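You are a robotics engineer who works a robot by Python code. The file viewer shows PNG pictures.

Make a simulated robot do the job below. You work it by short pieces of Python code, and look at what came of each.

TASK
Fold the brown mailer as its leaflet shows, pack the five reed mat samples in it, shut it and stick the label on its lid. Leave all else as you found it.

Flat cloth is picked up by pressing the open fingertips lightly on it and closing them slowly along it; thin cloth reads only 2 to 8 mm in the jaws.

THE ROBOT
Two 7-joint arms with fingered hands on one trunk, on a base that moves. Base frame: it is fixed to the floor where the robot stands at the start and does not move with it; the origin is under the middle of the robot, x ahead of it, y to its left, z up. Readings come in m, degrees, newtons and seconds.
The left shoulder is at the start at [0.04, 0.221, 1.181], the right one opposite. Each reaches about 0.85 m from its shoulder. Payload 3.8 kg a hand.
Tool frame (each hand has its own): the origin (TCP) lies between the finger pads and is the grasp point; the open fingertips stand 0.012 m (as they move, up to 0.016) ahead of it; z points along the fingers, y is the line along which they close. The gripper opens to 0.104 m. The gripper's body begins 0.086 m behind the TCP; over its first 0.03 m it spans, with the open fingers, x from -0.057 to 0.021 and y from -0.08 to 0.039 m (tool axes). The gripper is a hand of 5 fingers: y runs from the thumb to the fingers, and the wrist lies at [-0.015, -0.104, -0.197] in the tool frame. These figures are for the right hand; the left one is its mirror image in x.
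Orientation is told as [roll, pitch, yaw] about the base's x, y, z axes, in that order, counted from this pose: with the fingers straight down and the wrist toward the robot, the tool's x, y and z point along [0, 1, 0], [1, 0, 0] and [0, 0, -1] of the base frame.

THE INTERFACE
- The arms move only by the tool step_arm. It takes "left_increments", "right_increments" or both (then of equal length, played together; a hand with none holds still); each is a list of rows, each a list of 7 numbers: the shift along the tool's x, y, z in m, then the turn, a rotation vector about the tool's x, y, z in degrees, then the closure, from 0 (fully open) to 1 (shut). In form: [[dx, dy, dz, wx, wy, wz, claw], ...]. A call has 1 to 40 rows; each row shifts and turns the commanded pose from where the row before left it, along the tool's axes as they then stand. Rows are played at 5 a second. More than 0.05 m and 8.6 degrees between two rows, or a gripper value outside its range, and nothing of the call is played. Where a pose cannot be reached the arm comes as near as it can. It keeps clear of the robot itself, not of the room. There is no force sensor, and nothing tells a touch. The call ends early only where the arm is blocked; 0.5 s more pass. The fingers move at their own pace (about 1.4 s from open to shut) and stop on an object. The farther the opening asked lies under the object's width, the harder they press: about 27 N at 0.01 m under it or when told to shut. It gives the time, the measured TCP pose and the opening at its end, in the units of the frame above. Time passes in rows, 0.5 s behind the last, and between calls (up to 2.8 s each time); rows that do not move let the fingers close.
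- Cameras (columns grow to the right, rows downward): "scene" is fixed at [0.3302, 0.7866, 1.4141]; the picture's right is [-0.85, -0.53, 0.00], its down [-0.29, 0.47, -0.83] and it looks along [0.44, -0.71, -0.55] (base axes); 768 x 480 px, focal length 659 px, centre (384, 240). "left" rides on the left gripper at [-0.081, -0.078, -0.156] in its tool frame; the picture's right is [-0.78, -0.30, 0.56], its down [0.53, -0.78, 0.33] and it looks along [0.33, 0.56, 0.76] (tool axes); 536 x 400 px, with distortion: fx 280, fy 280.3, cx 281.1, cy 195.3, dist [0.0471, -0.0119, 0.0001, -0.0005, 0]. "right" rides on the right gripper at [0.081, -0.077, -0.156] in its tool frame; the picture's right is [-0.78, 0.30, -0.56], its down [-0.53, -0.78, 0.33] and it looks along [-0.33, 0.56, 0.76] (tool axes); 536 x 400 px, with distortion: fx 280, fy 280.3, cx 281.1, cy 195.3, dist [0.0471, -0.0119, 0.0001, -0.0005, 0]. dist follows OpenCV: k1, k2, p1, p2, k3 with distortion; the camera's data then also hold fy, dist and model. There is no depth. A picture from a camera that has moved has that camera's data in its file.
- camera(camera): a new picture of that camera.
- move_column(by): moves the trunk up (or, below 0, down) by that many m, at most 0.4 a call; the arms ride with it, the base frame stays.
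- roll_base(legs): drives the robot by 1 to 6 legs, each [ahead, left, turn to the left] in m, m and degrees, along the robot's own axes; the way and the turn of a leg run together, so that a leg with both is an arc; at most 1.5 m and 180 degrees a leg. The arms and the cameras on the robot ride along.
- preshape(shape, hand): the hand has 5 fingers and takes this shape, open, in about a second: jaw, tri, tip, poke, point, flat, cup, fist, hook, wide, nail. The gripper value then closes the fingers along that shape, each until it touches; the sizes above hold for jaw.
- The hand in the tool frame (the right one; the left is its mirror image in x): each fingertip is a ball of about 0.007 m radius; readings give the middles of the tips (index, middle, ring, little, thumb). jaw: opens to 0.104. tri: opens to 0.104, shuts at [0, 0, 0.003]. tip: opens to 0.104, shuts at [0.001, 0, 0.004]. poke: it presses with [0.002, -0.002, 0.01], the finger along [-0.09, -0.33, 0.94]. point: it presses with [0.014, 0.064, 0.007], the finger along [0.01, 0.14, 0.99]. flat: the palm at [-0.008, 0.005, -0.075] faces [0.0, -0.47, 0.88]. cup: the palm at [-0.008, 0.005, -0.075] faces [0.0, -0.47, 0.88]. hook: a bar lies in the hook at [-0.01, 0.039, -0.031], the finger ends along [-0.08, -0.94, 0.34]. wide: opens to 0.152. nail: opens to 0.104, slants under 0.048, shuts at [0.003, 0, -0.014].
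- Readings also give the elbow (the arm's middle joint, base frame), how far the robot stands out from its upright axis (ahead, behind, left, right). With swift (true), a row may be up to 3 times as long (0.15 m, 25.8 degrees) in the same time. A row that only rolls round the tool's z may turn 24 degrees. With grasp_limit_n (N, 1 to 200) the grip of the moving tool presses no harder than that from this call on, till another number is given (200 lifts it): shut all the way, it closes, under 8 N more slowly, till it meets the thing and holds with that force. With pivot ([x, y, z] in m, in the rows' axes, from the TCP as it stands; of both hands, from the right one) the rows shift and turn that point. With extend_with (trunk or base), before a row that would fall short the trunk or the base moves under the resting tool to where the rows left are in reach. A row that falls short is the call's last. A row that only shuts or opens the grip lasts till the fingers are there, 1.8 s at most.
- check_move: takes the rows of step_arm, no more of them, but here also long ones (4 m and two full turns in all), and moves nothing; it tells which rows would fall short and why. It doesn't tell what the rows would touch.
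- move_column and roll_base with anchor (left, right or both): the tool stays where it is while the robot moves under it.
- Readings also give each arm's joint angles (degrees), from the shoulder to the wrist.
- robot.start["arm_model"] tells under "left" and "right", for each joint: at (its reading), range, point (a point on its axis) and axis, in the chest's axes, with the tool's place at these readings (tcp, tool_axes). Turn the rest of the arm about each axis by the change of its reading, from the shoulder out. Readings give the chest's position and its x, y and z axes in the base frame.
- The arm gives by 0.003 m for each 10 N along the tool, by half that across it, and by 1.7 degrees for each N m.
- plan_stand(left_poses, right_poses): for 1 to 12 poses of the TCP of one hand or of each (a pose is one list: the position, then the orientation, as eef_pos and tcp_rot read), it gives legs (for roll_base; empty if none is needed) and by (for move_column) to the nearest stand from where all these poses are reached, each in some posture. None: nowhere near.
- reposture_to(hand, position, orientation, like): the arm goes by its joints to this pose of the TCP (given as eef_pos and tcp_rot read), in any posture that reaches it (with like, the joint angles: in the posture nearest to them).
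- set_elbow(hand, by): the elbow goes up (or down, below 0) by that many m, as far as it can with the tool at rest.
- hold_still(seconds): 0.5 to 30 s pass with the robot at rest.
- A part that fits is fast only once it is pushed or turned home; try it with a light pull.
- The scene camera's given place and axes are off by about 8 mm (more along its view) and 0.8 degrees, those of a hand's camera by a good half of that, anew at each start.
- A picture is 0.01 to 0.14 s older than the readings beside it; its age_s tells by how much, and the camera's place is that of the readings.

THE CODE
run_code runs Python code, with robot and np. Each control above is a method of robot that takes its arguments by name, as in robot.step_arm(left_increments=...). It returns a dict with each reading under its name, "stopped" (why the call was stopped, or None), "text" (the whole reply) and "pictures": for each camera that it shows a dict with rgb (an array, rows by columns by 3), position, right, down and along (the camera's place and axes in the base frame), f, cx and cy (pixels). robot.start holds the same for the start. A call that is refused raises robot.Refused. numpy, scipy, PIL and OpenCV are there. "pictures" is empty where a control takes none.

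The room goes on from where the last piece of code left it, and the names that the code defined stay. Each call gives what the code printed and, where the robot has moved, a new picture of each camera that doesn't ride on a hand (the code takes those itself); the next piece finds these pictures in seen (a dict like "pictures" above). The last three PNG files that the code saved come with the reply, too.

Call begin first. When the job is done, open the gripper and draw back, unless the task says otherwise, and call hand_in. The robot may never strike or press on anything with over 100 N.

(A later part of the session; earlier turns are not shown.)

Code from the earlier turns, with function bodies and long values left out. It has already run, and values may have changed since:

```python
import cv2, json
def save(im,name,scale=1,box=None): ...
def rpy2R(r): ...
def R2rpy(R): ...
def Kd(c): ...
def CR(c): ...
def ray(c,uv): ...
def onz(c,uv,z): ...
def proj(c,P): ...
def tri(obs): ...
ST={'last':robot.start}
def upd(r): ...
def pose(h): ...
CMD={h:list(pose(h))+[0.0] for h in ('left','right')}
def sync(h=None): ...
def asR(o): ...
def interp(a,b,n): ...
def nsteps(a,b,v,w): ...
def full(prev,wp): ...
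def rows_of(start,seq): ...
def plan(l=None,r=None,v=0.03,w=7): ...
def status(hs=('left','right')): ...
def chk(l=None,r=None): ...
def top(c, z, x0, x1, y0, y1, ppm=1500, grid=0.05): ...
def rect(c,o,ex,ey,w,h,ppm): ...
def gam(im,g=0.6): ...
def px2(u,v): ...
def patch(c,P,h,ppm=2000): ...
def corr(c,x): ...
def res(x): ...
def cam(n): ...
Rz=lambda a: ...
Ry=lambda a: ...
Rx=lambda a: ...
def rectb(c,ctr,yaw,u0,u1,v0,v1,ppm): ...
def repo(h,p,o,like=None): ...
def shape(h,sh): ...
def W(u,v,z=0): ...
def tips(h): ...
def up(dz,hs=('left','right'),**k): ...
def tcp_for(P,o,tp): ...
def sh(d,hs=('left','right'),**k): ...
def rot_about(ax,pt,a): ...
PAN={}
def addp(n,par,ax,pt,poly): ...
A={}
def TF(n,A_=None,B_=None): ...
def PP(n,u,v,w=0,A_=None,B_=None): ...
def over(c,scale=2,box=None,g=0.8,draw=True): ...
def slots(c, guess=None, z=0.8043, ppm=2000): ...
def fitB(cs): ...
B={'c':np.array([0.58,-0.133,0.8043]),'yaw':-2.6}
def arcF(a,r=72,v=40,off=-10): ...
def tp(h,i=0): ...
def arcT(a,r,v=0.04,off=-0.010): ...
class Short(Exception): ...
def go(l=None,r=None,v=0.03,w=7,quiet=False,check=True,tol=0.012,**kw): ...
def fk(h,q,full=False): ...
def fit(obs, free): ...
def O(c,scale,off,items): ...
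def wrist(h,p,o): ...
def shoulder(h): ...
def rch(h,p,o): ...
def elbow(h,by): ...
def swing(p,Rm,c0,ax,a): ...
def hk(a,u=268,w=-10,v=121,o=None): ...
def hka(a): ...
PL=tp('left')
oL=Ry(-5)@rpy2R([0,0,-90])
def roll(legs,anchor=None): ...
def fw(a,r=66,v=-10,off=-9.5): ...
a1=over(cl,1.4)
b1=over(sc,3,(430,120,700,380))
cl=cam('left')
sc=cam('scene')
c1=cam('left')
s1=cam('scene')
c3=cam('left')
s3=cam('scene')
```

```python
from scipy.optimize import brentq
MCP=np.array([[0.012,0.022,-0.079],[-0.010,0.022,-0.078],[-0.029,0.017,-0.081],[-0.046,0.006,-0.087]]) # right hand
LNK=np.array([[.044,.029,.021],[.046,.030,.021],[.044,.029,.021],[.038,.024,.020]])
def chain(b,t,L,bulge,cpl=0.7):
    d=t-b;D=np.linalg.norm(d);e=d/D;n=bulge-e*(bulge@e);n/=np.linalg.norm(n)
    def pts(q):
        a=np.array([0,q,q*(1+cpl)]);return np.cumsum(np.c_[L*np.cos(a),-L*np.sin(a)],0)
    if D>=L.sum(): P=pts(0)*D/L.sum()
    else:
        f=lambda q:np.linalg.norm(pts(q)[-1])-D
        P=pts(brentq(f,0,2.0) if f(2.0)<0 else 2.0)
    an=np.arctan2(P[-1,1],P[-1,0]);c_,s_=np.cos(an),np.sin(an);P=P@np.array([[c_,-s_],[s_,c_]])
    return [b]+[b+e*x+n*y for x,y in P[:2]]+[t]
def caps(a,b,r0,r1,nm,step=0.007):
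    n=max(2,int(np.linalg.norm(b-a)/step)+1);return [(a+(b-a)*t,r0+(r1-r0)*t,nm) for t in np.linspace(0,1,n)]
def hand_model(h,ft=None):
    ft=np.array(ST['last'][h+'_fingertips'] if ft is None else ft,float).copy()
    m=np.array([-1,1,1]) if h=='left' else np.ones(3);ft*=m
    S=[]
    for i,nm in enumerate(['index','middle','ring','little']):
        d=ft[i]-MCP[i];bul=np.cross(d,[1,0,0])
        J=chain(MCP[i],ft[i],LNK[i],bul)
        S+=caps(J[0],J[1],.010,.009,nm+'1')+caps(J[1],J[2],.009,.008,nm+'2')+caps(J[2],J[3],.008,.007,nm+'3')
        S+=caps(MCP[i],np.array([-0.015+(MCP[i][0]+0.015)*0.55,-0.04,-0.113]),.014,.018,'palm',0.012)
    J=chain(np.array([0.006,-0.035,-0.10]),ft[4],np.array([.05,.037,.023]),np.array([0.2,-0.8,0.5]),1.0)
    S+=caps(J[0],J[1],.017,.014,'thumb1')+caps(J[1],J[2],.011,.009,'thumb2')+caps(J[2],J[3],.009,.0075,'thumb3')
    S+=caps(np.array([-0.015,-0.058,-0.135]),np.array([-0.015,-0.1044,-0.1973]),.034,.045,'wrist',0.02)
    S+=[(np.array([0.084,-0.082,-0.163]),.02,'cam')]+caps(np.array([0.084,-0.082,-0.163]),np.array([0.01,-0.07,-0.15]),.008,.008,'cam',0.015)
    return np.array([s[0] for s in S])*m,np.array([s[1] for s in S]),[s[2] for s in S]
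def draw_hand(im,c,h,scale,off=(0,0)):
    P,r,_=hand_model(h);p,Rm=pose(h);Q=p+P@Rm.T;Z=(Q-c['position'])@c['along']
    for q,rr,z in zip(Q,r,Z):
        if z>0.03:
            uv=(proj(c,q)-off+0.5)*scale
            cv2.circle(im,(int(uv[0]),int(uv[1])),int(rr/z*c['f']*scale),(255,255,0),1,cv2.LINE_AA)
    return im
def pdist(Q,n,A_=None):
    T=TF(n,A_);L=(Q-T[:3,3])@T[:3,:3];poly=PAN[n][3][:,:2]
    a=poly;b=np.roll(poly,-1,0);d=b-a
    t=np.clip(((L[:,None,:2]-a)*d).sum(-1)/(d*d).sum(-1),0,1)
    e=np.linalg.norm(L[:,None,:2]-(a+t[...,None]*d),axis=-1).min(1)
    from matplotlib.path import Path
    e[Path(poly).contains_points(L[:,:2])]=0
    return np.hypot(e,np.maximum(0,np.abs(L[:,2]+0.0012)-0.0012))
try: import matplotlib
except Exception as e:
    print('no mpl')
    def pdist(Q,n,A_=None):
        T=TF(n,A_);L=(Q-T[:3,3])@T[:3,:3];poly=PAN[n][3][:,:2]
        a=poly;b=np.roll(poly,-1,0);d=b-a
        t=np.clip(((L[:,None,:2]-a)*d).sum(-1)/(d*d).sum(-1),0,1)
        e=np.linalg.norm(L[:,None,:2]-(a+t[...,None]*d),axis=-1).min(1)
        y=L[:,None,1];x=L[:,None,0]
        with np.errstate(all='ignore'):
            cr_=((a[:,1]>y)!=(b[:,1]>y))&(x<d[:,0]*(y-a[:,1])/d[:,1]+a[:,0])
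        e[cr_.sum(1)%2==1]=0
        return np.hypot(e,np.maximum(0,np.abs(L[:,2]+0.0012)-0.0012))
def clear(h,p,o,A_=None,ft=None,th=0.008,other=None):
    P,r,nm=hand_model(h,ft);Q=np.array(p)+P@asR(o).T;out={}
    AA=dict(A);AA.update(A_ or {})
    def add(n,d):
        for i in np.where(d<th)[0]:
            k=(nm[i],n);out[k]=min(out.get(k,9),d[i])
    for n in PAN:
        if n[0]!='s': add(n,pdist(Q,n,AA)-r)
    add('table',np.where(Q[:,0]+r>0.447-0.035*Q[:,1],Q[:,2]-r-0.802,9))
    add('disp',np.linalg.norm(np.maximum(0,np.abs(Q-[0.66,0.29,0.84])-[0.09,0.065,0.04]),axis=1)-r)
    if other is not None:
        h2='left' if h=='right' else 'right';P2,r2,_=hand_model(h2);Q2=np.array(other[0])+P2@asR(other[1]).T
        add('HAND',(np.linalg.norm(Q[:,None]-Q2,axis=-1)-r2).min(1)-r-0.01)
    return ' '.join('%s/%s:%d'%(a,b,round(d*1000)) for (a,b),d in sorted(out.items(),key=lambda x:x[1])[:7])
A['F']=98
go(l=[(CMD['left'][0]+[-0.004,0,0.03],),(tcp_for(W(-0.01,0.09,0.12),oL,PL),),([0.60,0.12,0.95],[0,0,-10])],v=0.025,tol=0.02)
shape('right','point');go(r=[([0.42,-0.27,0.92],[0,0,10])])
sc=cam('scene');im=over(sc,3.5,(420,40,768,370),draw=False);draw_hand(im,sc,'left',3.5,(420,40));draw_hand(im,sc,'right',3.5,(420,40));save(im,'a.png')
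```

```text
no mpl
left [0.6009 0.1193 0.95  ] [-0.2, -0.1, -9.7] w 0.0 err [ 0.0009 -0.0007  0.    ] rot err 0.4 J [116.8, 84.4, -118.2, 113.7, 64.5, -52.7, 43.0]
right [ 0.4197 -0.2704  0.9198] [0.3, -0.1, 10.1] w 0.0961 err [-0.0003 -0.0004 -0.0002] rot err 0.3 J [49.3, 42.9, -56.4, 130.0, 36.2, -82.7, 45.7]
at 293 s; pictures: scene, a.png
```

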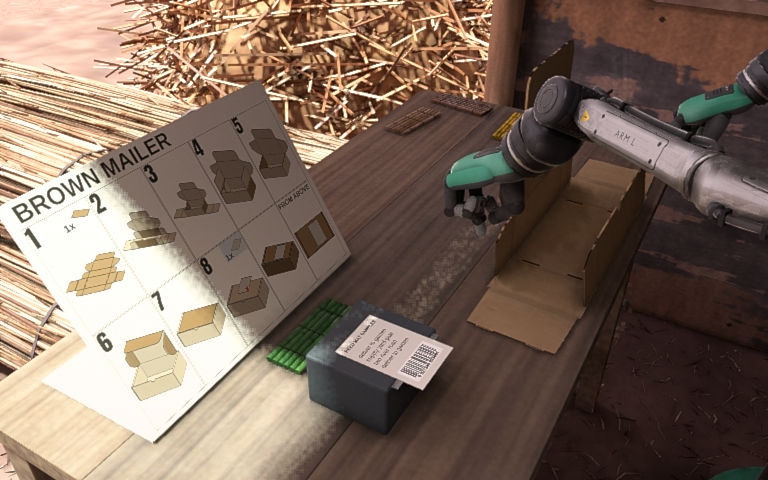

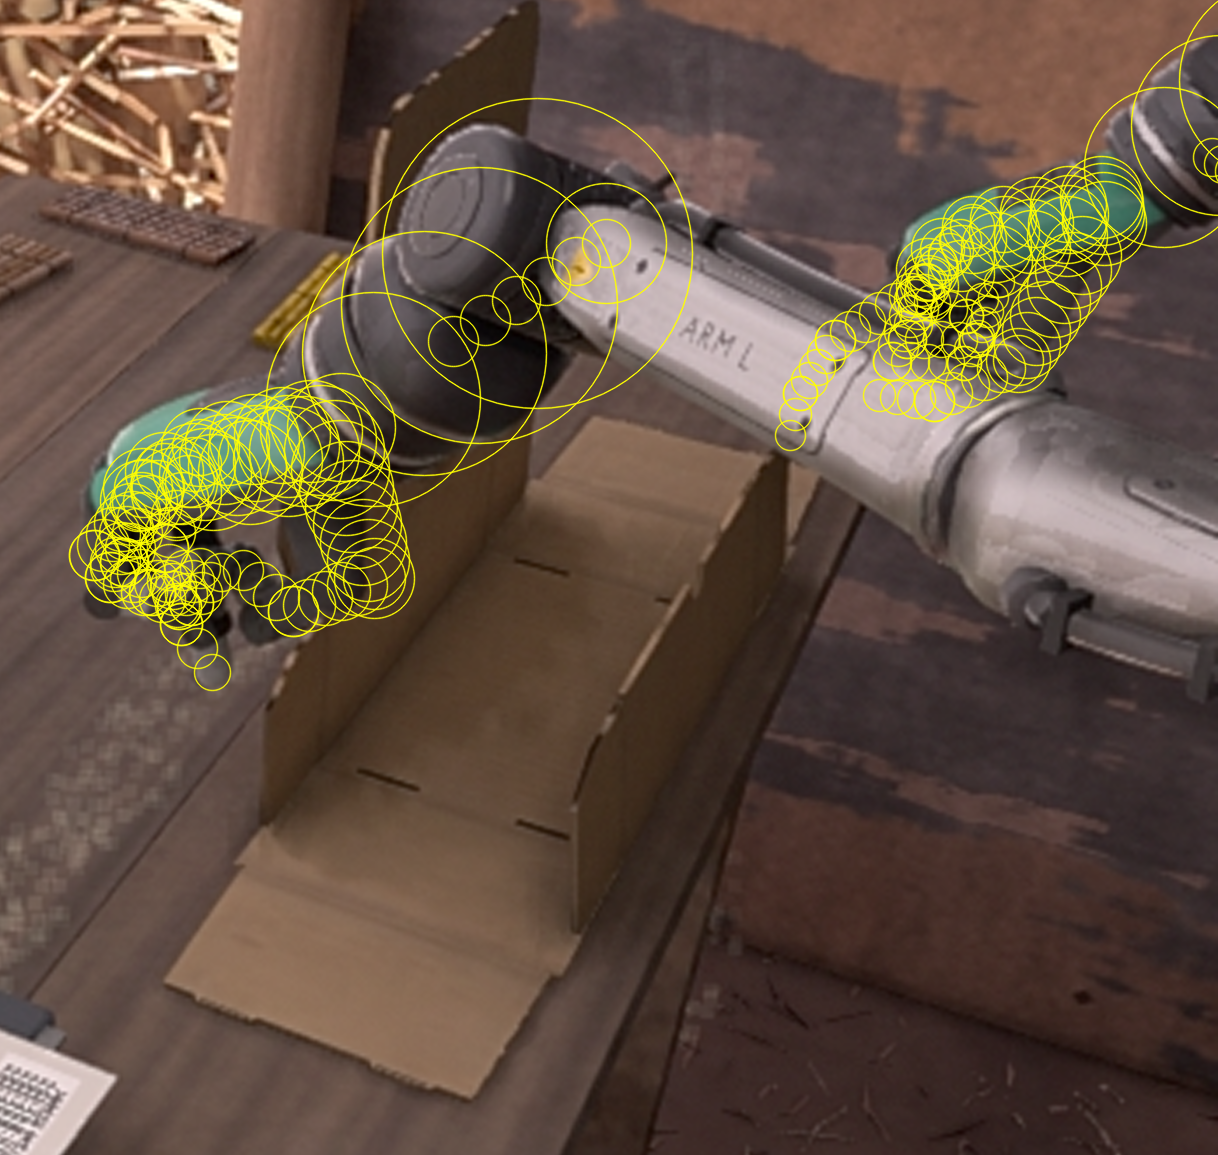

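```python
import inspect
_hm=hand_model
def hand_model(h,ft=None):
    ft=np.array(ST['last'][h+'_fingertips'] if ft is None else ft,float).copy()
    m=np.array([-1,1,1]) if h=='left' else np.ones(3);ft*=m
    S=[]
    for i,nm in enumerate(['index','middle','ring','little']):
        d=ft[i]-MCP[i];bul=np.cross(d,[1,0,0])
        J=chain(MCP[i],ft[i],LNK[i],bul)
        S+=caps(J[0],J[1],.010,.009,nm+'1')+caps(J[1],J[2],.009,.008,nm+'2')+caps(J[2],J[3],.008,.007,nm+'3')
        S+=caps(MCP[i]+[0,0,-0.004],np.array([-0.015+(MCP[i][0]+0.015)*0.55,-0.04,-0.117]),.015,.018,'palm',0.012)
    J=chain(np.array([0.006,-0.03,-0.098]),ft[4],np.array([.043,.036,.024]),np.array([0.2,-0.7,0.6]),1.3)
    S+=caps(J[0],J[1],.017,.014,'thumb1')+caps(J[1],J[2],.011,.009,'thumb2')+caps(J[2],J[3],.009,.0075,'thumb3')
    S+=caps(np.array([-0.015,-0.06,-0.138]),np.array([-0.015,-0.1044,-0.1973]),.033,.043,'wrist',0.02)
    S+=[(np.array([0.084,-0.082,-0.163]),.02,'cam')]+caps(np.array([0.084,-0.082,-0.163]),np.array([0.01,-0.07,-0.15]),.008,.008,'cam',0.015)
    return np.array([s[0] for s in S])*m,np.array([s[1] for s in S]),[s[2] for s in S]
FT={'point':np.array(ST['last']['right_fingertips'])}
go(l=[([0.50,0.17,0.97],[0,0,-10])],r=[([0.38,-0.36,0.96],[0,0,30])],quiet=True)
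roll([[0.06,-0.02,14.3]])
shape('right','poke');PR=tp('right');PL=tp('left')
print(ST['last']['robot x, y, heading'])
sc=cam('scene');cr=cam('right');save(over(cr,2),'a.png')
```

```text
roll None [0.0855, -0.1478, 0.4]
left [0.4736 0.249  0.9706] [-0.1, -0.1, 4.3] w 0.0 err [0. 0. 0.] rot err 0.0 J [121.7, 111.4, -113.8, 133.0, 65.5, -63.5, 30.6]
right [ 0.4853 -0.2923  0.9593] [-0.2, -0.3, 44.5] w 0.0961 err [0. 0. 0.] rot err 0.0 J [46.3, 69.8, -42.3, 134.7, 70.1, -64.2, 13.9]
[0.0853, -0.1478, 0.4]
at 298 s; pictures: scene, a.png
```

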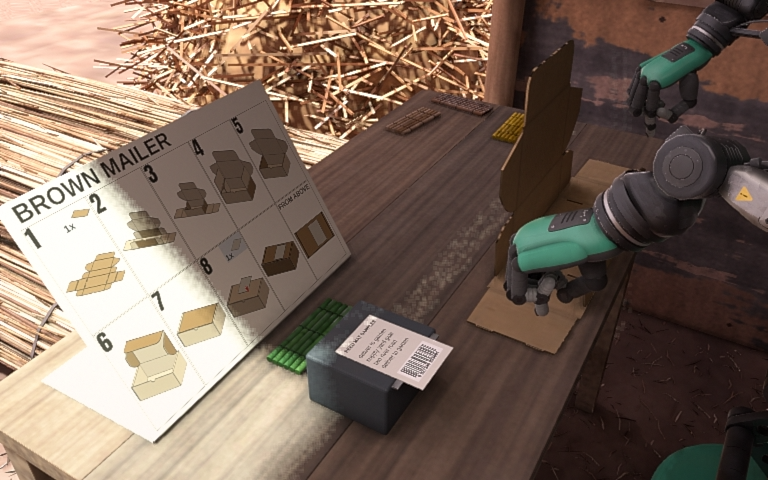

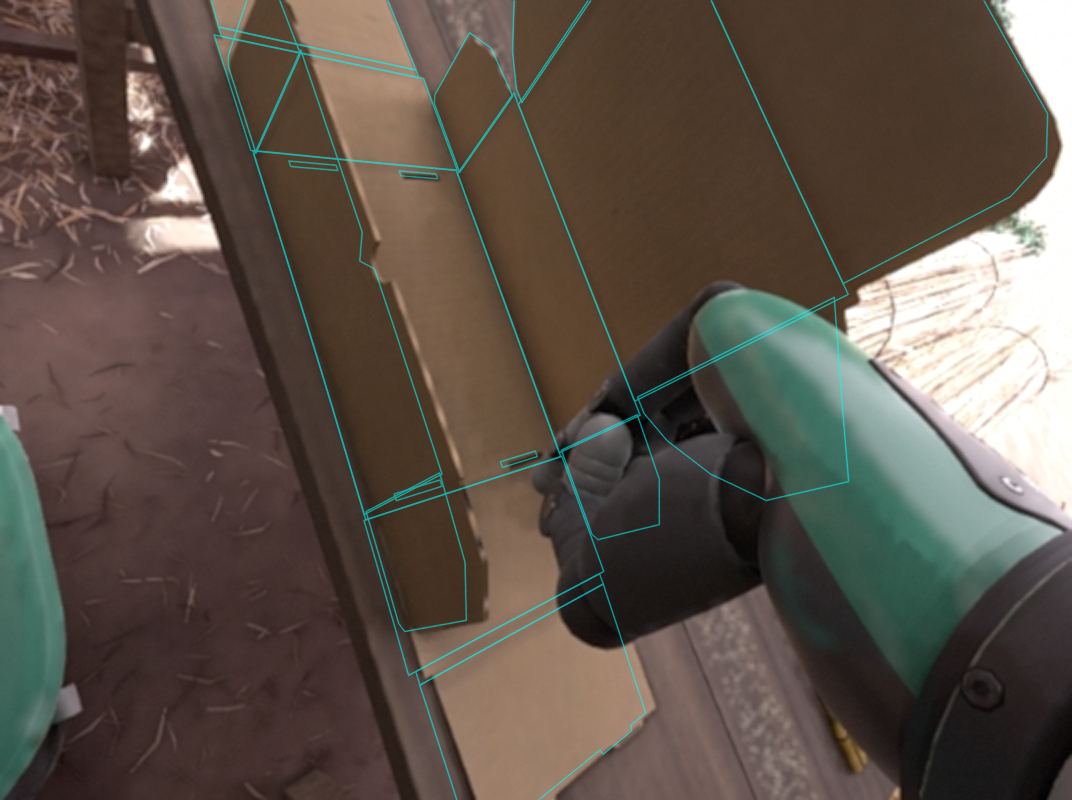

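```python
A['F']=101
def view(cams=('left','scene'),box=(430,100,720,380)):
    global cl,cr,sc
    ims=[]
    for n in cams:
        c=cam(n)
        if n=='left': cl=c
        if n=='right': cr=c
        if n=='scene': sc=c;ims.append(over(c,2.5,box))
        else: ims.append(over(c,1.75))
    H=max(i.shape[0] for i in ims);save(np.hstack([np.pad(i,((0,H-i.shape[0]),(0,0),(0,0))) for i in ims]),'a.png')
oR=Ry(-5)@rpy2R([0,0,85]);Pp=W(0.008,-0.02,0.001)
print(clear('right',tcp_for(Pp,oR,PR),oR),rch('right',tcp_for(Pp,oR,PR),oR))
oL=[0,0,-45]
def fin(a,r=68,v=60,off=9): return (tcp_for(PP('F',-70-r,v,off,{'F':a}),oL,PL),oL)
for a in (101,80,60): print(a,clear('left',*fin(a),{'F':a},other=(tcp_for(Pp,oR,PR),oR)),rch('left',*fin(a)))
go(r=[(tcp_for(W(0.0,-0.06,0.13),oR,PR),oR),(tcp_for(W(0.008,-0.02,0.05),oR,PR),),(tcp_for(W(0.008,-0.02,0.014),oR,PR),)],l=[([0.50,0.05,0.95],oL)],v=0.025)
go(r=[(tcp_for(Pp,oR,PR),)],v=0.005)
print(tips('right')[0])
go(l=[(fin(112)[0]+[0,0,0.05],),fin(112)],v=0.02)
go(l=[fin(a) for a in range(100,59,-5)],v=0.01)
A['F']=60;view()
upd(robot.hold_still(seconds=3))
go(l=[fin(a) for a in range(65,111,5)]+[(fin(110)[0]+[0,0.03,0.05],)],v=0.012)
A['F']=90;cl=cam('left');cr=cam('right');save(np.hstack([over(cl,1.6),over(cr,1.6)]),'b.png')
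```

```text
index3/base:-6 index3/table:-4 index2/base:8 0.457
101 index3/F:2 0.339
80 index3/F:2 0.316
60 index3/F:2 0.297
left [0.501  0.0516 0.9492] [0.1, -0.2, -44.7] w 0.0 err [ 0.001   0.0016 -0.0008] rot err 0.4 J [114.9, 80.1, -117.2, 129.3, 83.8, -44.3, 5.3]
right [ 0.5512 -0.1847  0.8237] [-4.7, -0.4, 85.1] w 0.0001 err [-0.0009 -0.0004  0.0003] rot err 0.3 J [49.4, 36.8, -57.7, 97.6, 75.0, -62.2, -42.1]
right [ 0.5527 -0.1834  0.8139] [-4.8, -0.5, 85.1] w 0.0001 err [0.0006 0.0009 0.0035] rot err 0.2 J [48.5, 36.5, -58.0, 96.4, 74.7, -61.0, -43.3]
[ 0.5499 -0.1842  0.8103]
left [ 0.507  -0.0948  0.8639] [0.1, 0.1, -44.8] w 0.0 err [-0.0012  0.0002 -0.0029] rot err 0.2 J [103.1, 47.6, -118.8, 122.6, 51.2, -38.5, 49.3]
left [ 0.4483 -0.0934  0.8687] [0.0, 0.1, -44.8] w 0.0 err [ 0.0002  0.0015 -0.0018] rot err 0.2 J [100.6, 52.7, -117.8, 134.4, 42.4, -45.2, 56.4]
left [ 0.508  -0.063   0.9154] [0.1, 0.1, -44.8] w 0.0 err [ 0.0019  0.002  -0.0025] rot err 0.2 J [112.5, 55.3, -119.8, 127.0, 64.3, -39.5, 38.6]
at 316 s; pictures: scene, a.png, b.png
```

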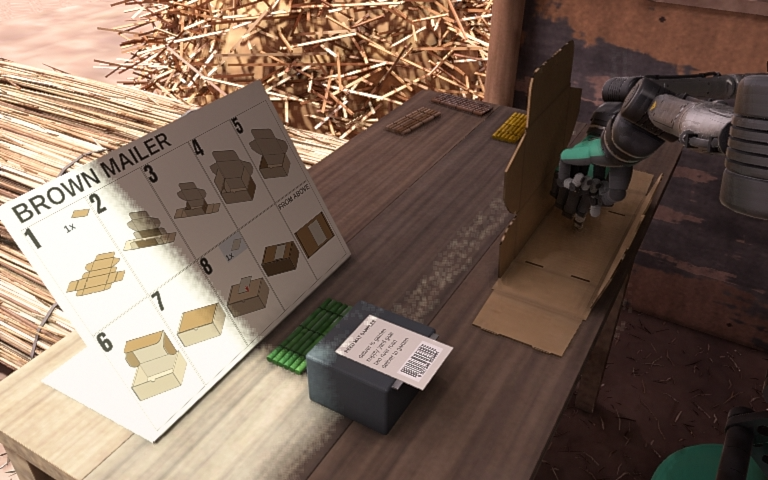

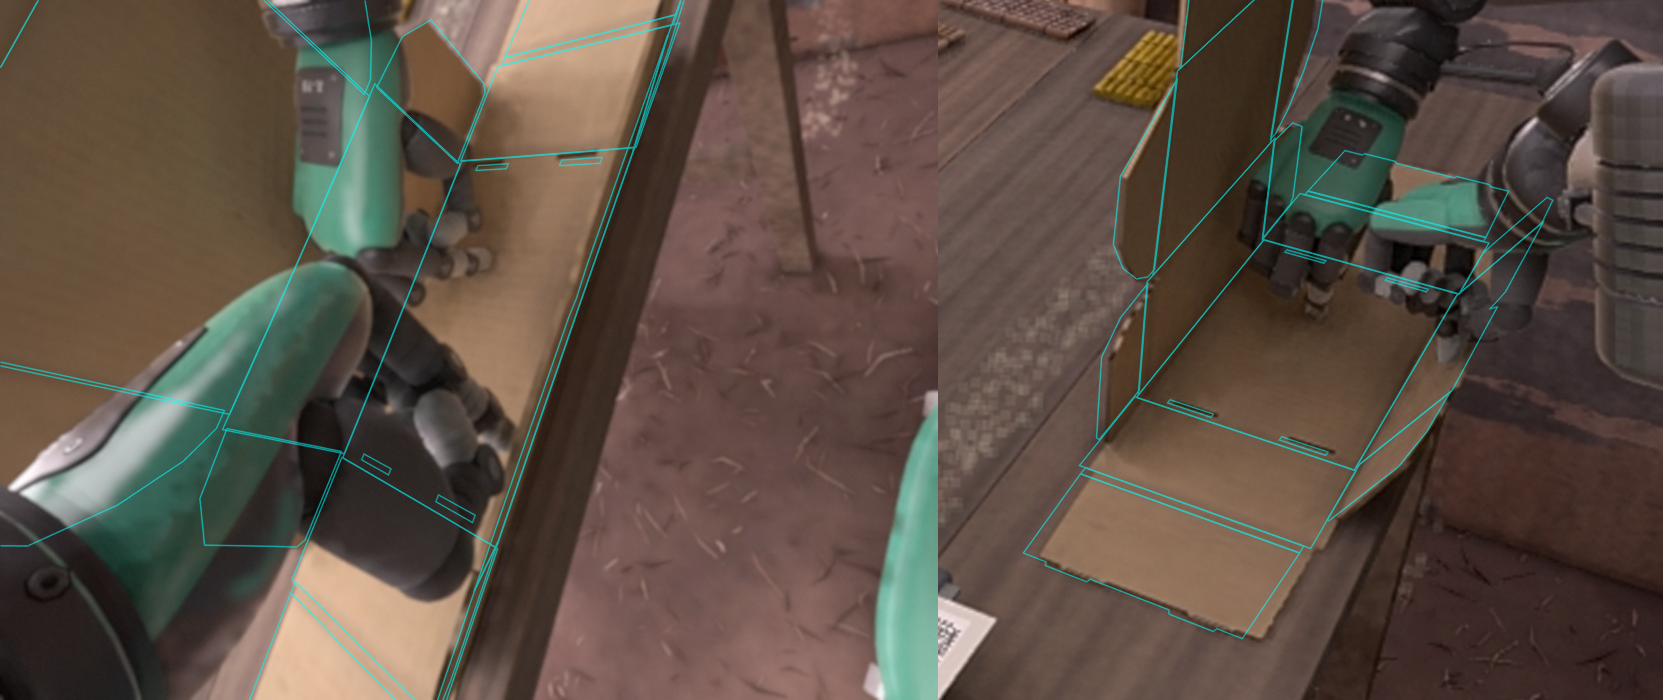

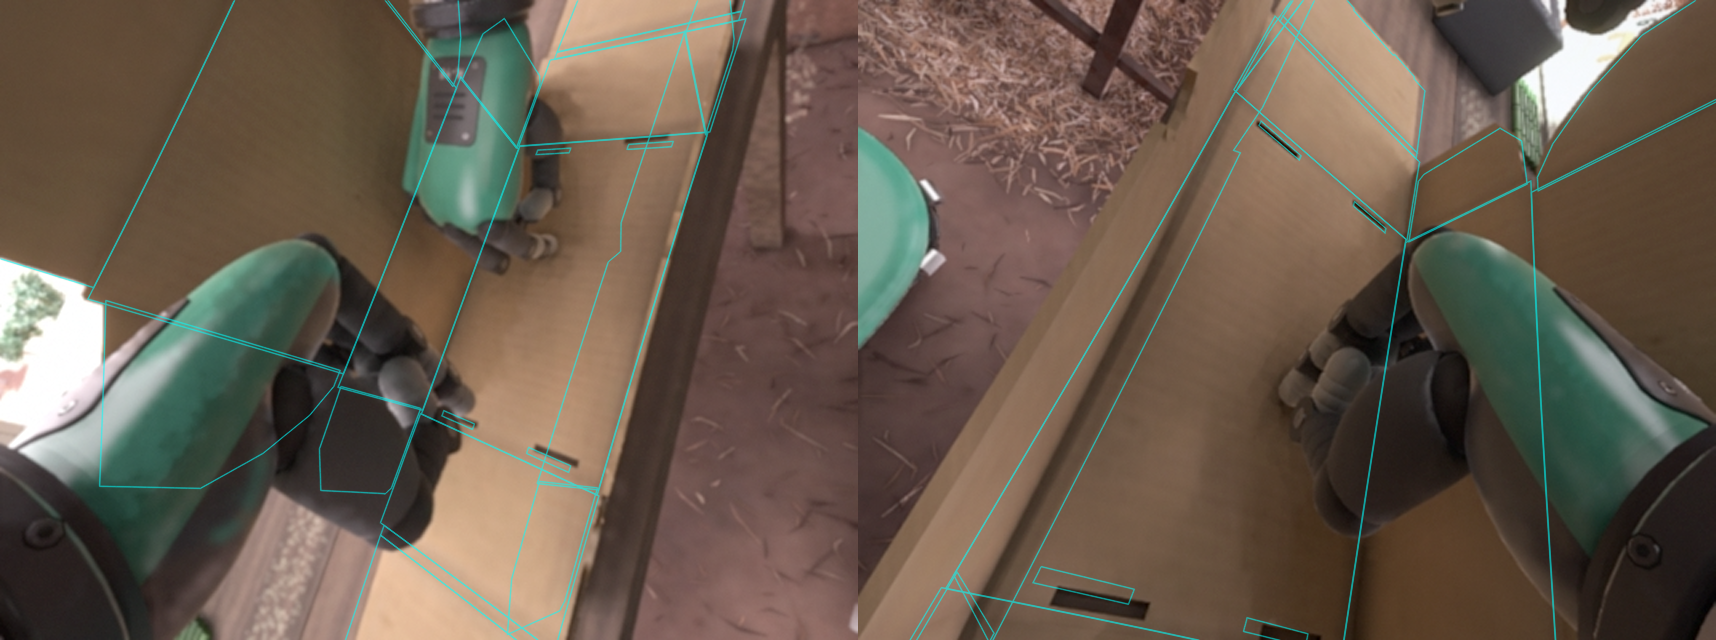

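```python
go(l=[([0.42,-0.02,0.93],[0,-15,-25])],quiet=True)
shape('left','point');PL=tp('left');print(PL)
oL=[0,-20,-22]
def fout(a,r=66,v=-14,off=-9.5): return (tcp_for(PP('F',-70-r,v,off,{'F':a}),oL,PL),oL)
for a in (55,90,122): print(a,clear('left',*fout(a),{'F':max(a,70)},other=pose('right')),rch('left',*fout(a)))
go(l=[(fout(52)[0]+[-0.01,0.03,0.04],oL),fout(52)],v=0.02)
go(l=[fout(a) for a in range(58,125,6)],v=0.012)
A['F']=121;view()
upd(robot.hold_still(seconds=10))
go(l=[fout(a) for a in range(118,69,-6)],v=0.012)
A['F']=90;cl=cam('left');cr=cam('right');save(np.hstack([over(cl,1.4),over(cr,1.4)]),'b.png')
```

```text
Traceback (most recent call last):
  File "code60", line 2, in <module>
    go(l=[([0.42,-0.02,0.93],[0,-15,-25])],quiet=True)
    ~~^^^^^^^^^^^^^^^^^^^^^^^^^^^^^^^^^^^^^^^^^^^^^^^^
  File "code22", line 9, in go
    if 'every row is in reach' not in t: raise Short(t[:900])
                                         ^^^^^^^^^^^^^^^^^^^^
Short: left hand would fall short: row 3, 4 (row 3: joint 4 at its end (1 is at the shoulder); short by 0.022 m and 5.0 degrees; the last pose is in reach with the trunk moved by 0.1 m; with extend_with the robot looks for a place from which the rows are in reach)
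left fingertips at the last pose, as now bent (base frame): [[0.419, -0.021, 0.925], [0.409, -0.005, 0.973], [0.411, 0.012, 0.981], [0.414, 0.025, 0.986], [0.404, -0.018, 0.967]]
at 316 s; pictures: scene
```

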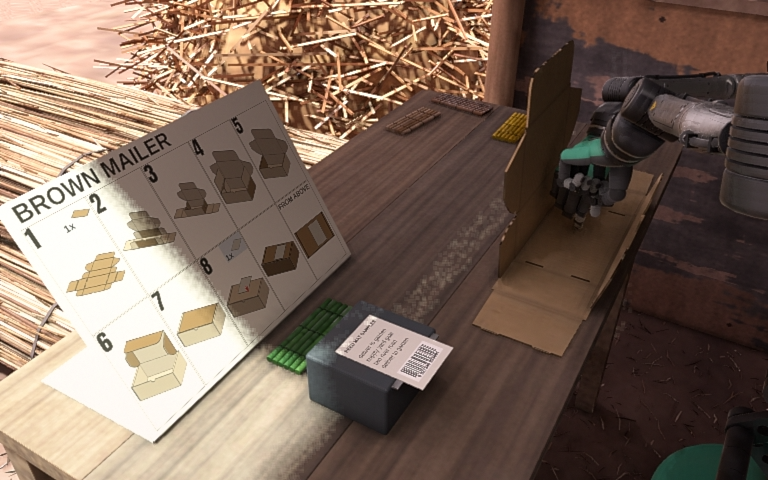

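```python
roll([[-0.085,0,0]],'right')
go(r=[(tcp_for(Pp+[0,0,-0.001],oR,PR),oR)],v=0.005)
go(l=[([0.39,-0.06,0.92],[0,-15,-25])],quiet=True)
shape('left','point');PL=tp('left');print(PL)
oL=[0,-20,-22]
B['yaw']=0.8
def fout(a,r=66,v=-16,off=-9.5): return (tcp_for(PP('F',-70-r,v,off,{'F':a}),oL,PL),oL)
for a in (55,90,122): print(a,clear('left',*fout(a),{'F':max(a,70)},other=pose('right')),rch('left',*fout(a)))
go(l=[(fout(52)[0]+[-0.01,0.03,0.04],oL),fout(52)],v=0.02)
go(l=[fout(a) for a in range(58,125,6)],v=0.012)
A['F']=121;view()
upd(robot.hold_still(seconds=10))
go(l=[fout(a) for a in range(118,69,-6)],v=0.012)
A['F']=90;cl=cam('left');cr=cam('right');save(np.hstack([over(cl,1.4),over(cr,1.4)]),'b.png')
```

```text
roll None [0.0032, -0.1485, 0.1]
left [ 0.424  -0.0626  0.9172] [0.1, 0.1, -44.8] w 0.0 err [0. 0. 0.] rot err 0.0 J [112.5, 55.3, -119.8, 127.1, 64.2, -39.6, 38.7]
right [ 0.5527 -0.1856  0.813 ] [-4.7, -0.4, 85.1] w 0.0001 err [0. 0. 0.] rot err 0.0 J [57.2, 25.3, -56.7, 72.9, 80.0, -64.4, -55.8]
right [ 0.5531 -0.1836  0.8134] [-4.9, -0.5, 85.1] w 0.0001 err [0.001  0.0007 0.004 ] rot err 0.1 J [57.2, 25.2, -56.7, 72.9, 79.9, -64.3, -55.7]
Traceback (most recent call last):
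  File "code61", line 4, in <module>
    go(l=[([0.39,-0.06,0.92],[0,-15,-25])],quiet=True)
    ~~^^^^^^^^^^^^^^^^^^^^^^^^^^^^^^^^^^^^^^^^^^^^^^^^
  File "code22", line 9, in go
    if 'every row is in reach' not in t: raise Short(t[:900])
                                         ^^^^^^^^^^^^^^^^^^^^
Short: left hand would fall short: row 4 (row 4: joint 4 at its end (1 is at the shoulder); short by 0.004 m and 2.0 degrees; the last pose is in reach with the trunk moved by 0.05 m; with extend_with the robot looks for a place from which the rows are in reach)
left fingertips at the last pose, as now bent (base frame): [[0.388, -0.063, 0.916], [0.378, -0.047, 0.963], [0.38, -0.03, 0.971], [0.383, -0.017, 0.977], [0.373, -0.061, 0.957]]
at 319 s; pictures: scene
```

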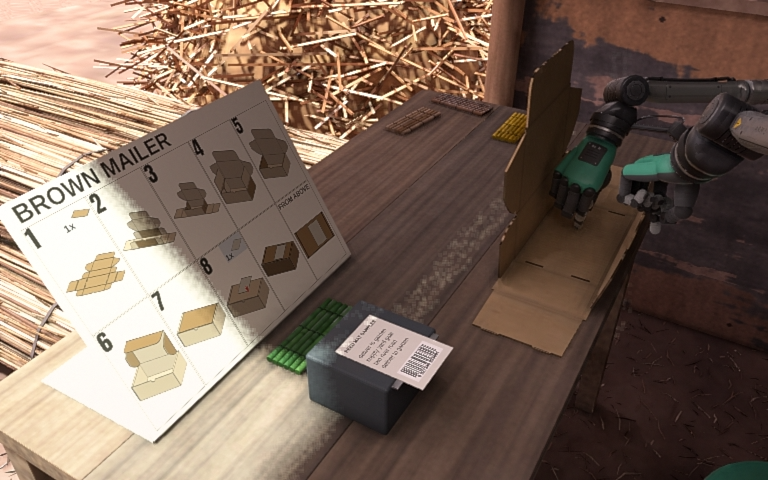

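```python
PL=tp('left');B['yaw']=0.8
oL=[0,-18,-15]
def fout(a,r=66,v=-16,off=-9.5): return (tcp_for(PP('F',-70-r,v,off,{'F':a}),oL,PL),oL)
for a in (55,90,122): print(a,clear('left',*fout(a),{'F':max(a,70)},other=pose('right')),rch('left',*fout(a)))
go(l=[(fout(54)[0]+[-0.008,0.04,0.04],[0,-10,-25]),(fout(54)[0]+[-0.008,0.0,0.01],oL),fout(54)],v=0.02)
go(l=[fout(a) for a in range(58,101,6)],v=0.012)
A['F']=98;view()
```

```text
55 index2/F:-5 index3/F:0 middle2/F:2 middle3/F:7 ring2/F:7 index1/F:7 0.351
90 index2/F:-7 index3/F:-7 0.369
122 middle1/HAND:-21 middle2/HAND:-21 index1/HAND:-13 index2/HAND:-13 ring1/HAND:-10 ring2/HAND:-10 index3/HAND:-2 0.398
left [ 0.4295 -0.1746  0.8555] [0.0, -18.0, -14.9] w 0.0 err [ 0.0011 -0.0011  0.0009] rot err 0.1 J [85.8, 28.2, -112.6, 122.8, 9.3, -76.3, 101.7]
left [ 0.4758 -0.1743  0.8725] [0.0, -18.0, -15.0] w 0.0 err [-0.0012 -0.0015 -0.001 ] rot err 0.0 J [88.8, 28.9, -109.6, 117.0, 14.8, -69.7, 97.2]
at 324 s; pictures: scene, a.png
```

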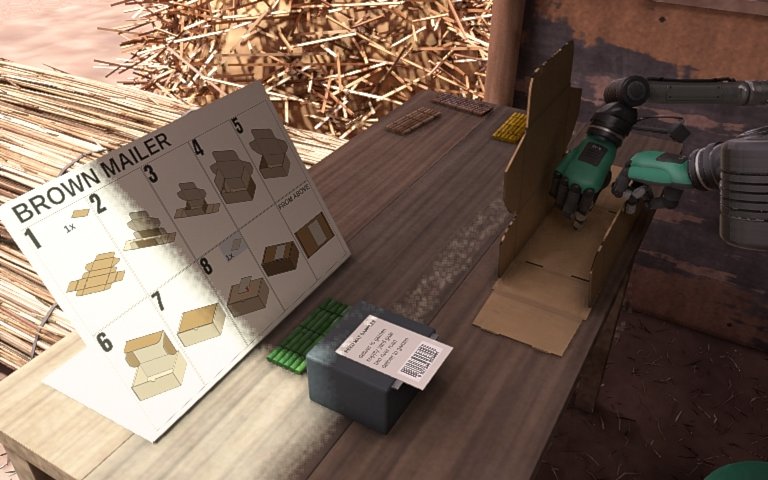

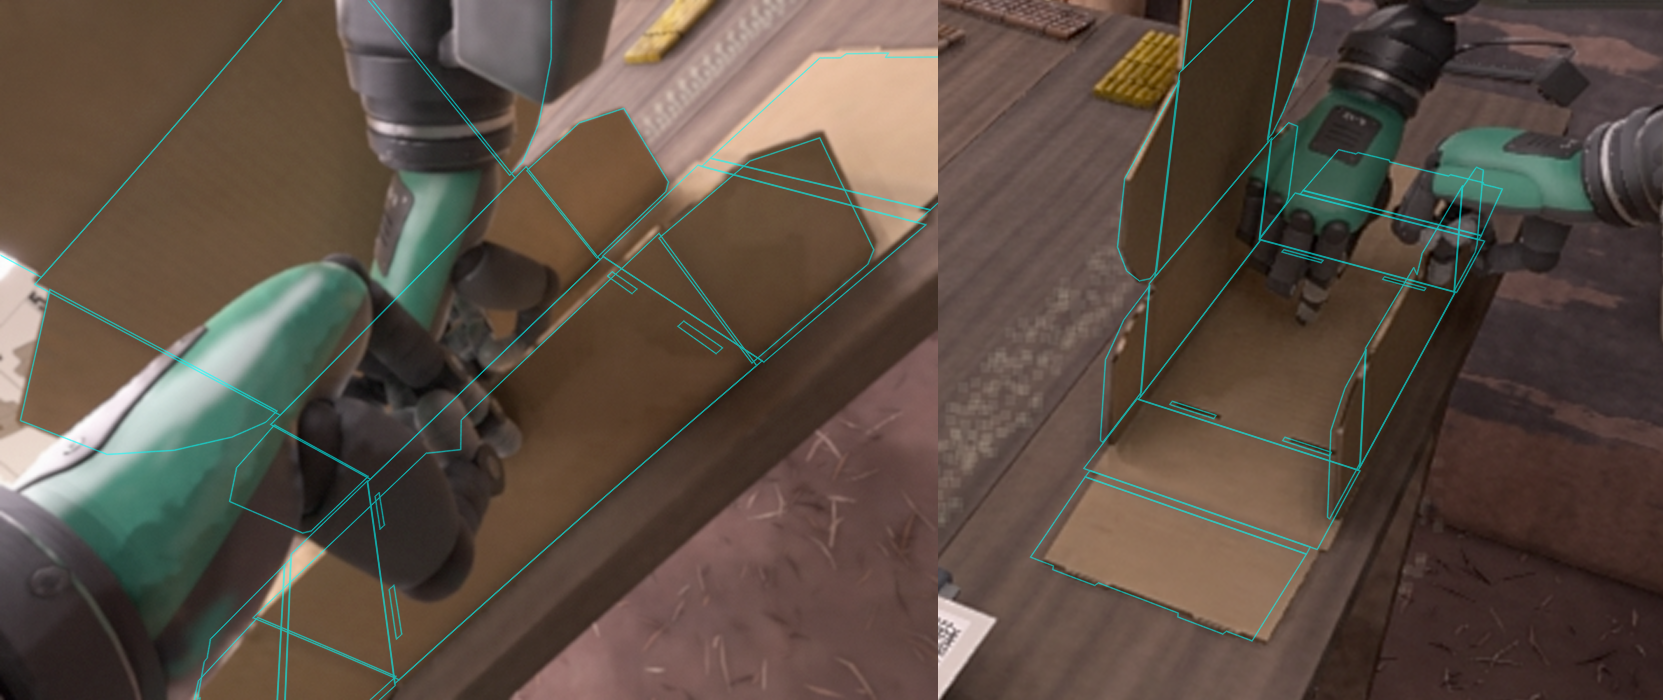

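```python
go(l=[(CMD['left'][0]+[-0.105,0,-0.02],[0,-22,-15])],v=0.02)
shape('left','point');PL=tp('left');print(PL)
oL=[0,-22,-15]
for a in (60,90,122): print(a,clear('left',*fout(a),{'F':max(a,70)},other=pose('right')),rch('left',*fout(a)))
go(l=[fout(a) for a in range(70,125,6)],v=0.012)
A['F']=121;view()
upd(robot.hold_still(seconds=10))
go(l=[fout(a) for a in range(118,69,-6)],v=0.012)
A['F']=90;cl=cam('left');cr=cam('right');save(np.hstack([over(cl,1.4),over(cr,1.4)]),'b.png')
```

```text
left [ 0.3711 -0.1734  0.8532] [-0.3, -22.4, -14.7] w 0.0 err [-0.0009 -0.0006 -0.0003] rot err 0.5 J [81.8, 27.0, -117.3, 130.8, -1.6, -87.4, 106.9]
[-0.0142  0.0635  0.0001]
60  0.314
90 index3/F:0 index2/F:7 0.325
122 index3/F:0 0.352
left [ 0.4491 -0.1454  0.84  ] [-0.2, -22.3, -14.9] w 0.0 err [-0.0012 -0.0008 -0.0006] rot err 0.4 J [85.6, 33.1, -117.2, 121.7, 0.0, -71.3, 105.4]
left [ 0.3888 -0.1478  0.8382] [-0.2, -22.2, -14.9] w 0.0 err [-0.001  -0.0023 -0.0012] rot err 0.3 J [83.1, 32.3, -120.2, 129.9, -4.3, -81.4, 107.8]
at 342 s; pictures: scene, a.png, b.png
```

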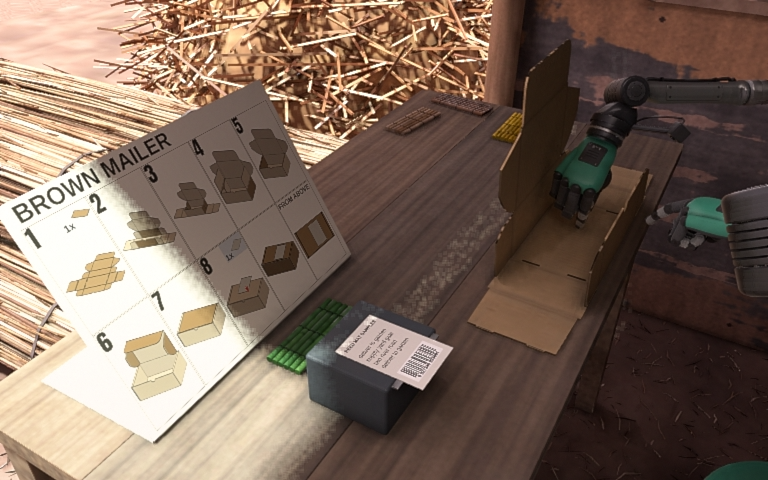

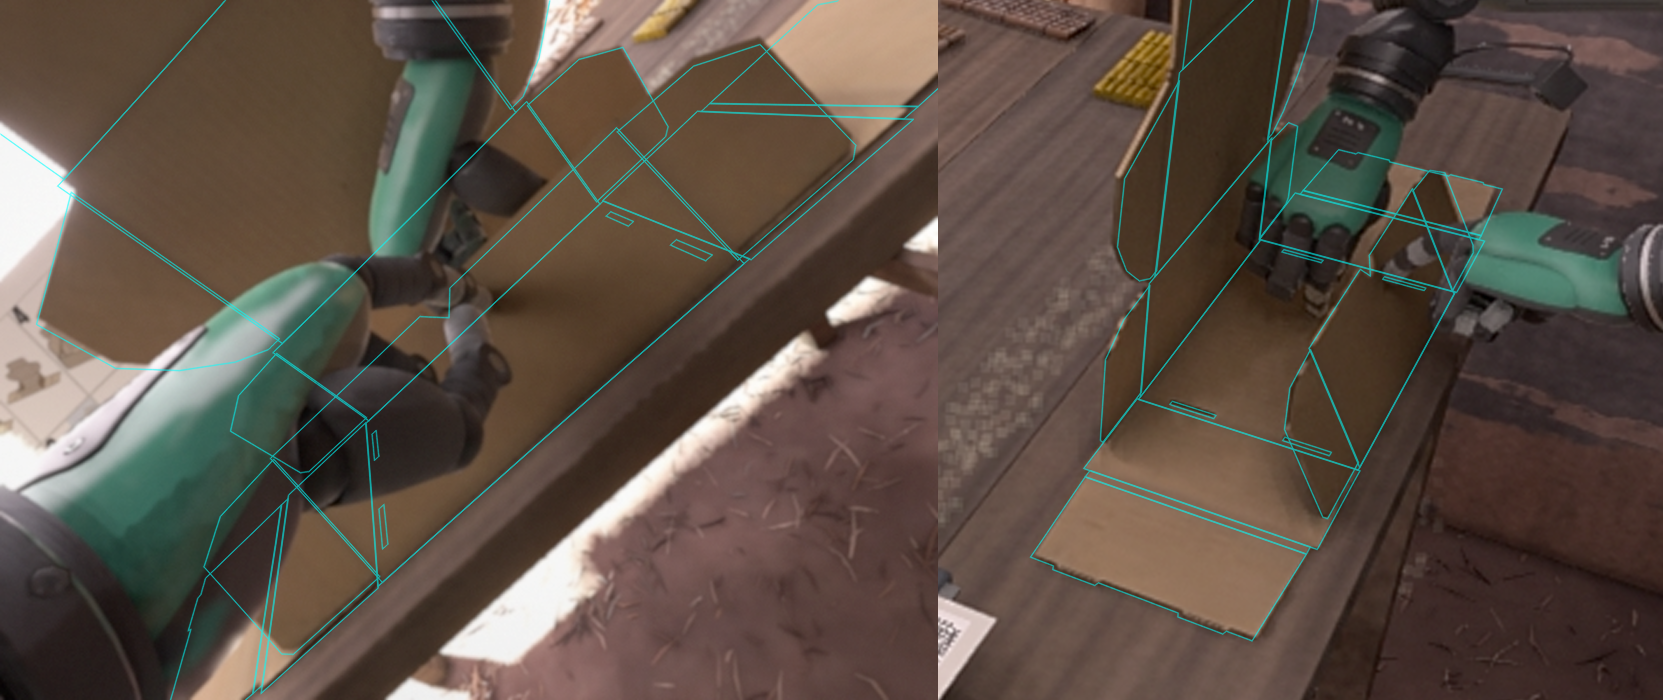

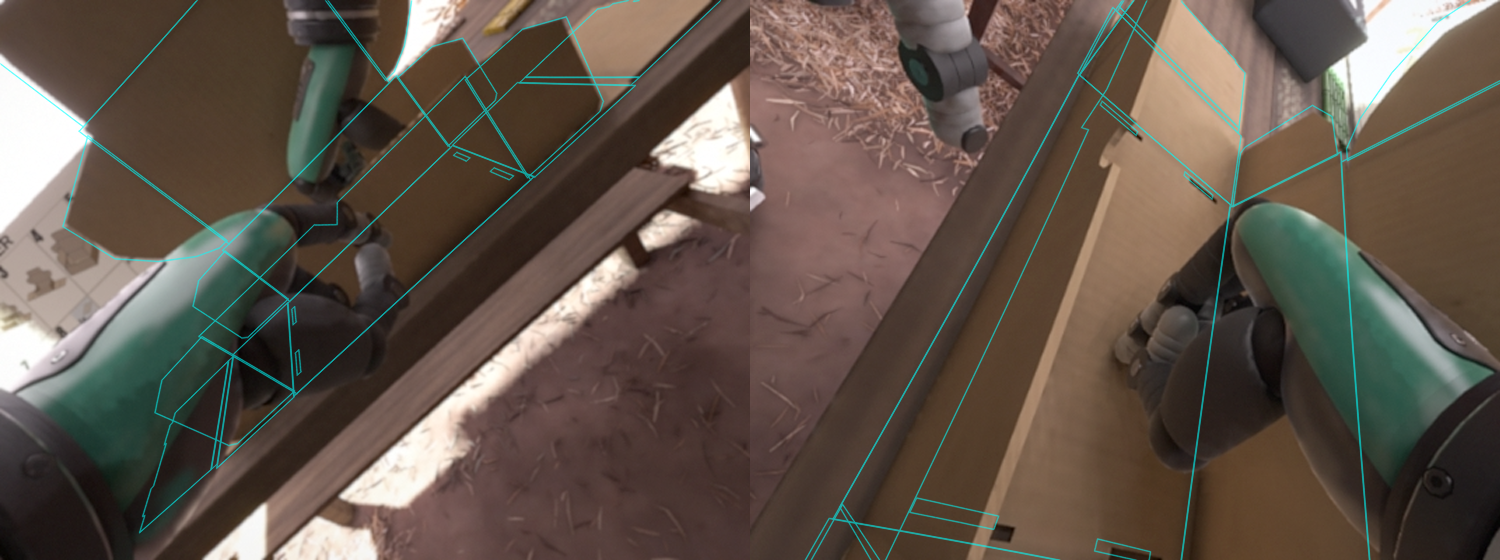

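```python
fitB([cr])
fit(O(cr,1.4,(0,0),[('F',-153,-10,1119-750,168)]),['F'])
oL=[0,5,-40]
def fin(a,r=70,v=55,off=8): return (tcp_for(PP('F',-70-r,v,off,{'F':a}),oL,PL),oL)
for a in (112,95,80): print(a,clear('left',*fin(a),{'F':min(a,100)},other=pose('right')),rch('left',*fin(a)))
go(l=[(CMD['left'][0]+[0.02,0.07,0.07],[0,-5,-30]),(fin(114)[0]+[0,0.02,0.05],oL),fin(114)],v=0.02)
go(l=[fin(a) for a in (105,98,92,87,83)],v=0.008)
A['F']=83;c1=cam('right')
go(l=[fin(a) for a in (90,100,110)],v=0.012)
A['F']=90;cr=cam('right');save(np.hstack([over(c1,2,(100,0,400,400)),over(cr,2,(100,0,400,400))]),'b.png')
```

```text
few slots [(array([0.0365, 0.11  ]), array([ 0.5848, -0.048 ]), 'Lb')]
{'F': 100.4} res [5.7]
112 thumb3/F:3 0.388
95 index3/F:0 index2/F:3 0.368
80 index3/F:1 index2/F:7 0.35
left [ 0.4695 -0.0507  0.8693] [0.0, 4.7, -40.1] w 0.0 err [-0.0005  0.0002 -0.0013] rot err 0.3 J [110.3, 46.5, -124.0, 113.7, 67.9, -36.5, 38.5]
left [ 0.432  -0.0531  0.8794] [0.0, 4.6, -40.1] w 0.0 err [-0.0016 -0.0016 -0.001 ] rot err 0.4 J [111.2, 50.8, -123.4, 122.5, 62.3, -40.3, 44.3]
left [ 0.4645 -0.0519  0.8716] [-0.1, 4.5, -40.2] w 0.0959 err [-0.0012 -0.0009 -0.0014] rot err 0.5 J [109.5, 47.5, -122.6, 115.0, 67.2, -37.8, 38.7]
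at 349 s; pictures: scene, b.png
```

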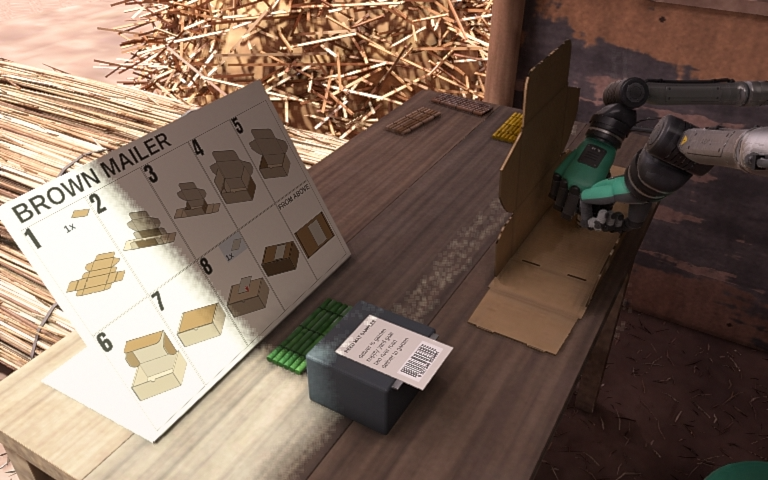

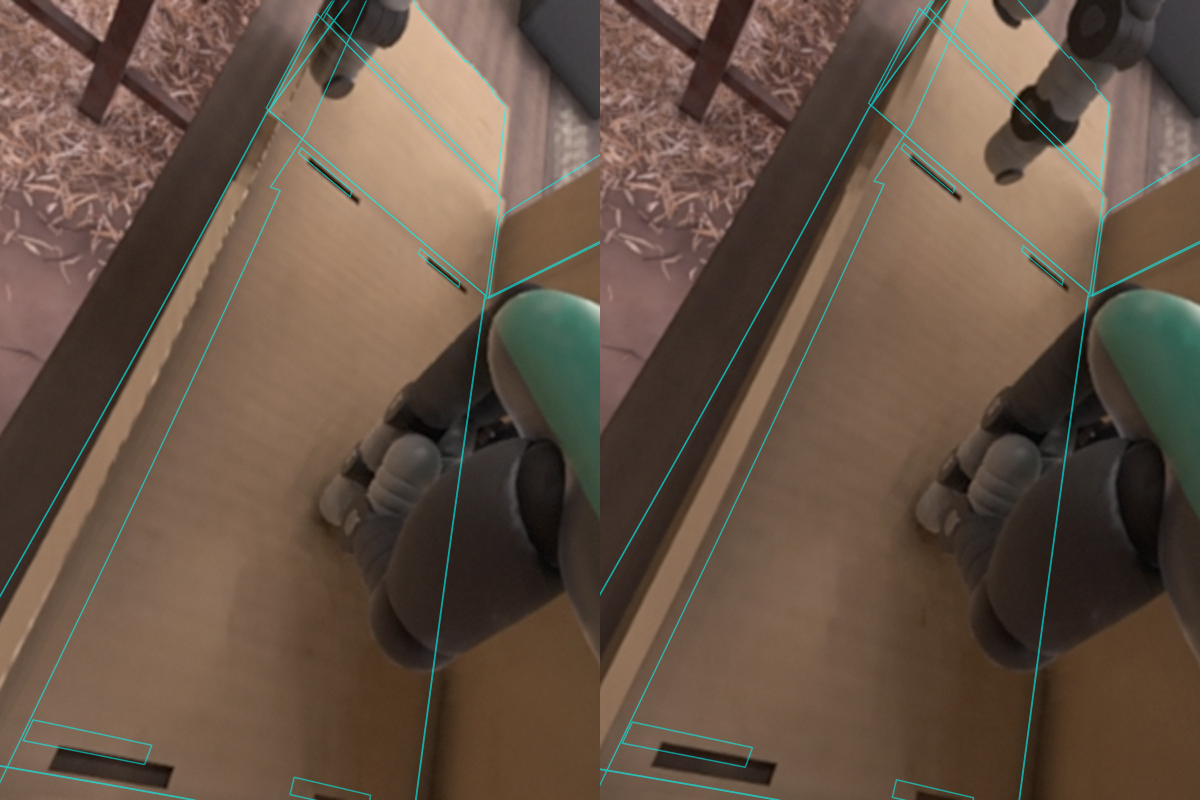

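```python
go(l=[(CMD['left'][0]+[0,0.01,0.04],),([0.46,0.16,0.91],[0,-15,-70])],v=0.025)
roll([[0.085,0,0]],'right')
A['F']=84;A['K']=87;A['lid']=1
cl=cam('left');fitB([cl,cam('right')])
Pp=W(0.008,-0.02,0.0)
go(r=[(tcp_for(Pp,oR,PR),oR)],v=0.005)
def earpose(h,n,a,r=50,z=32,off=-9.5,yaws=None,pit=(-20,-20)):
    sg=1 if h=='left' else -1
    yaws=yaws or ((-90,-58) if n[1]=='K' else (-50,-88))
    t=np.clip(a/125,0,1);o=[0,pit[0]+(pit[1]-pit[0])*t,sg*(yaws[0]+(yaws[1]-yaws[0])*t)]
    u=(70+z)*(1 if n[1]=='K' else -1)
    return (tcp_for(PP(n,u,sg*(113+r),off,dict(A,**{n:a})),o,tp(h)),o)
for n in ('eKL','eFL'):
    for a in (-15,0,30,60,90,110,128):
        w=earpose('left',n,a);print(n,a,rch('left',*w),clear('left',*w,{n:max(a,0),'eKL':max(a,0) if n=='eKL' else 92},other=pose('right')))
save(over(cl,1.6),'a.png')
```

```text
left [0.4583 0.1584 0.909 ] [0.1, -15.2, -69.9] w 0.0959 err [-0.0017 -0.0016 -0.001 ] rot err 0.3 J [96.0, 81.1, -108.2, 96.1, 143.6, -51.5, -83.4]
roll None [0.0846, -0.1452, 0.1]
left [0.5433 0.159  0.9088] [0.1, -15.0, -70.0] w 0.0959 err [0. 0. 0.] rot err 0.0 J [96.0, 81.0, -108.2, 96.1, 143.4, -51.4, -83.1]
right [ 0.5524 -0.1844  0.8108] [-5.0, -0.6, 85.1] w 0.0001 err [0. 0. 0.] rot err 0.0 J [48.0, 36.3, -57.7, 96.3, 74.2, -61.0, -43.5]
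B {'c': array([ 0.5482, -0.1598,  0.8043]), 'yaw': np.float64(0.9054812222257229), 'pitch': 0, 'roll': 0} ['Lf', 'Rf', 'Lf', 'Lb'] res 0.0026
right [ 0.5574 -0.1866  0.8119] [-4.7, -0.4, 85.1] w 0.0001 err [0.0011 0.0004 0.0025] rot err 0.3 J [48.2, 36.1, -57.5, 95.5, 74.8, -61.3, -44.1]
eKL -15 0.606 
eKL 0 0.596 index2/eKL:-2 index3/eKL:-1 index1/eKL:6
eKL 30 0.545 index3/eKL:0 index2/eKL:1
eKL 60 0.495 index3/eKL:0 index2/eKL:4
eKL 90 0.453 index3/eKL:0 index2/eKL:5
eKL 110 0.431 index3/eKL:0 index2/eKL:6
eKL 128 0.421 index3/eKL:0 index2/eKL:6
eFL -15 0.322 
eFL 0 0.331 index3/eFL:0 index2/eFL:1
eFL 30 0.375 index3/eFL:0 index2/eFL:3
eFL 60 0.416 index3/eFL:0 index2/eFL:4
eFL 90 0.449 index3/eFL:0 index2/eFL:6
eFL 110 0.466 index3/eFL:0 index2/eFL:6
eFL 128 0.475 index3/eFL:0 index2/eFL:6
at 355 s; pictures: scene, a.png
```

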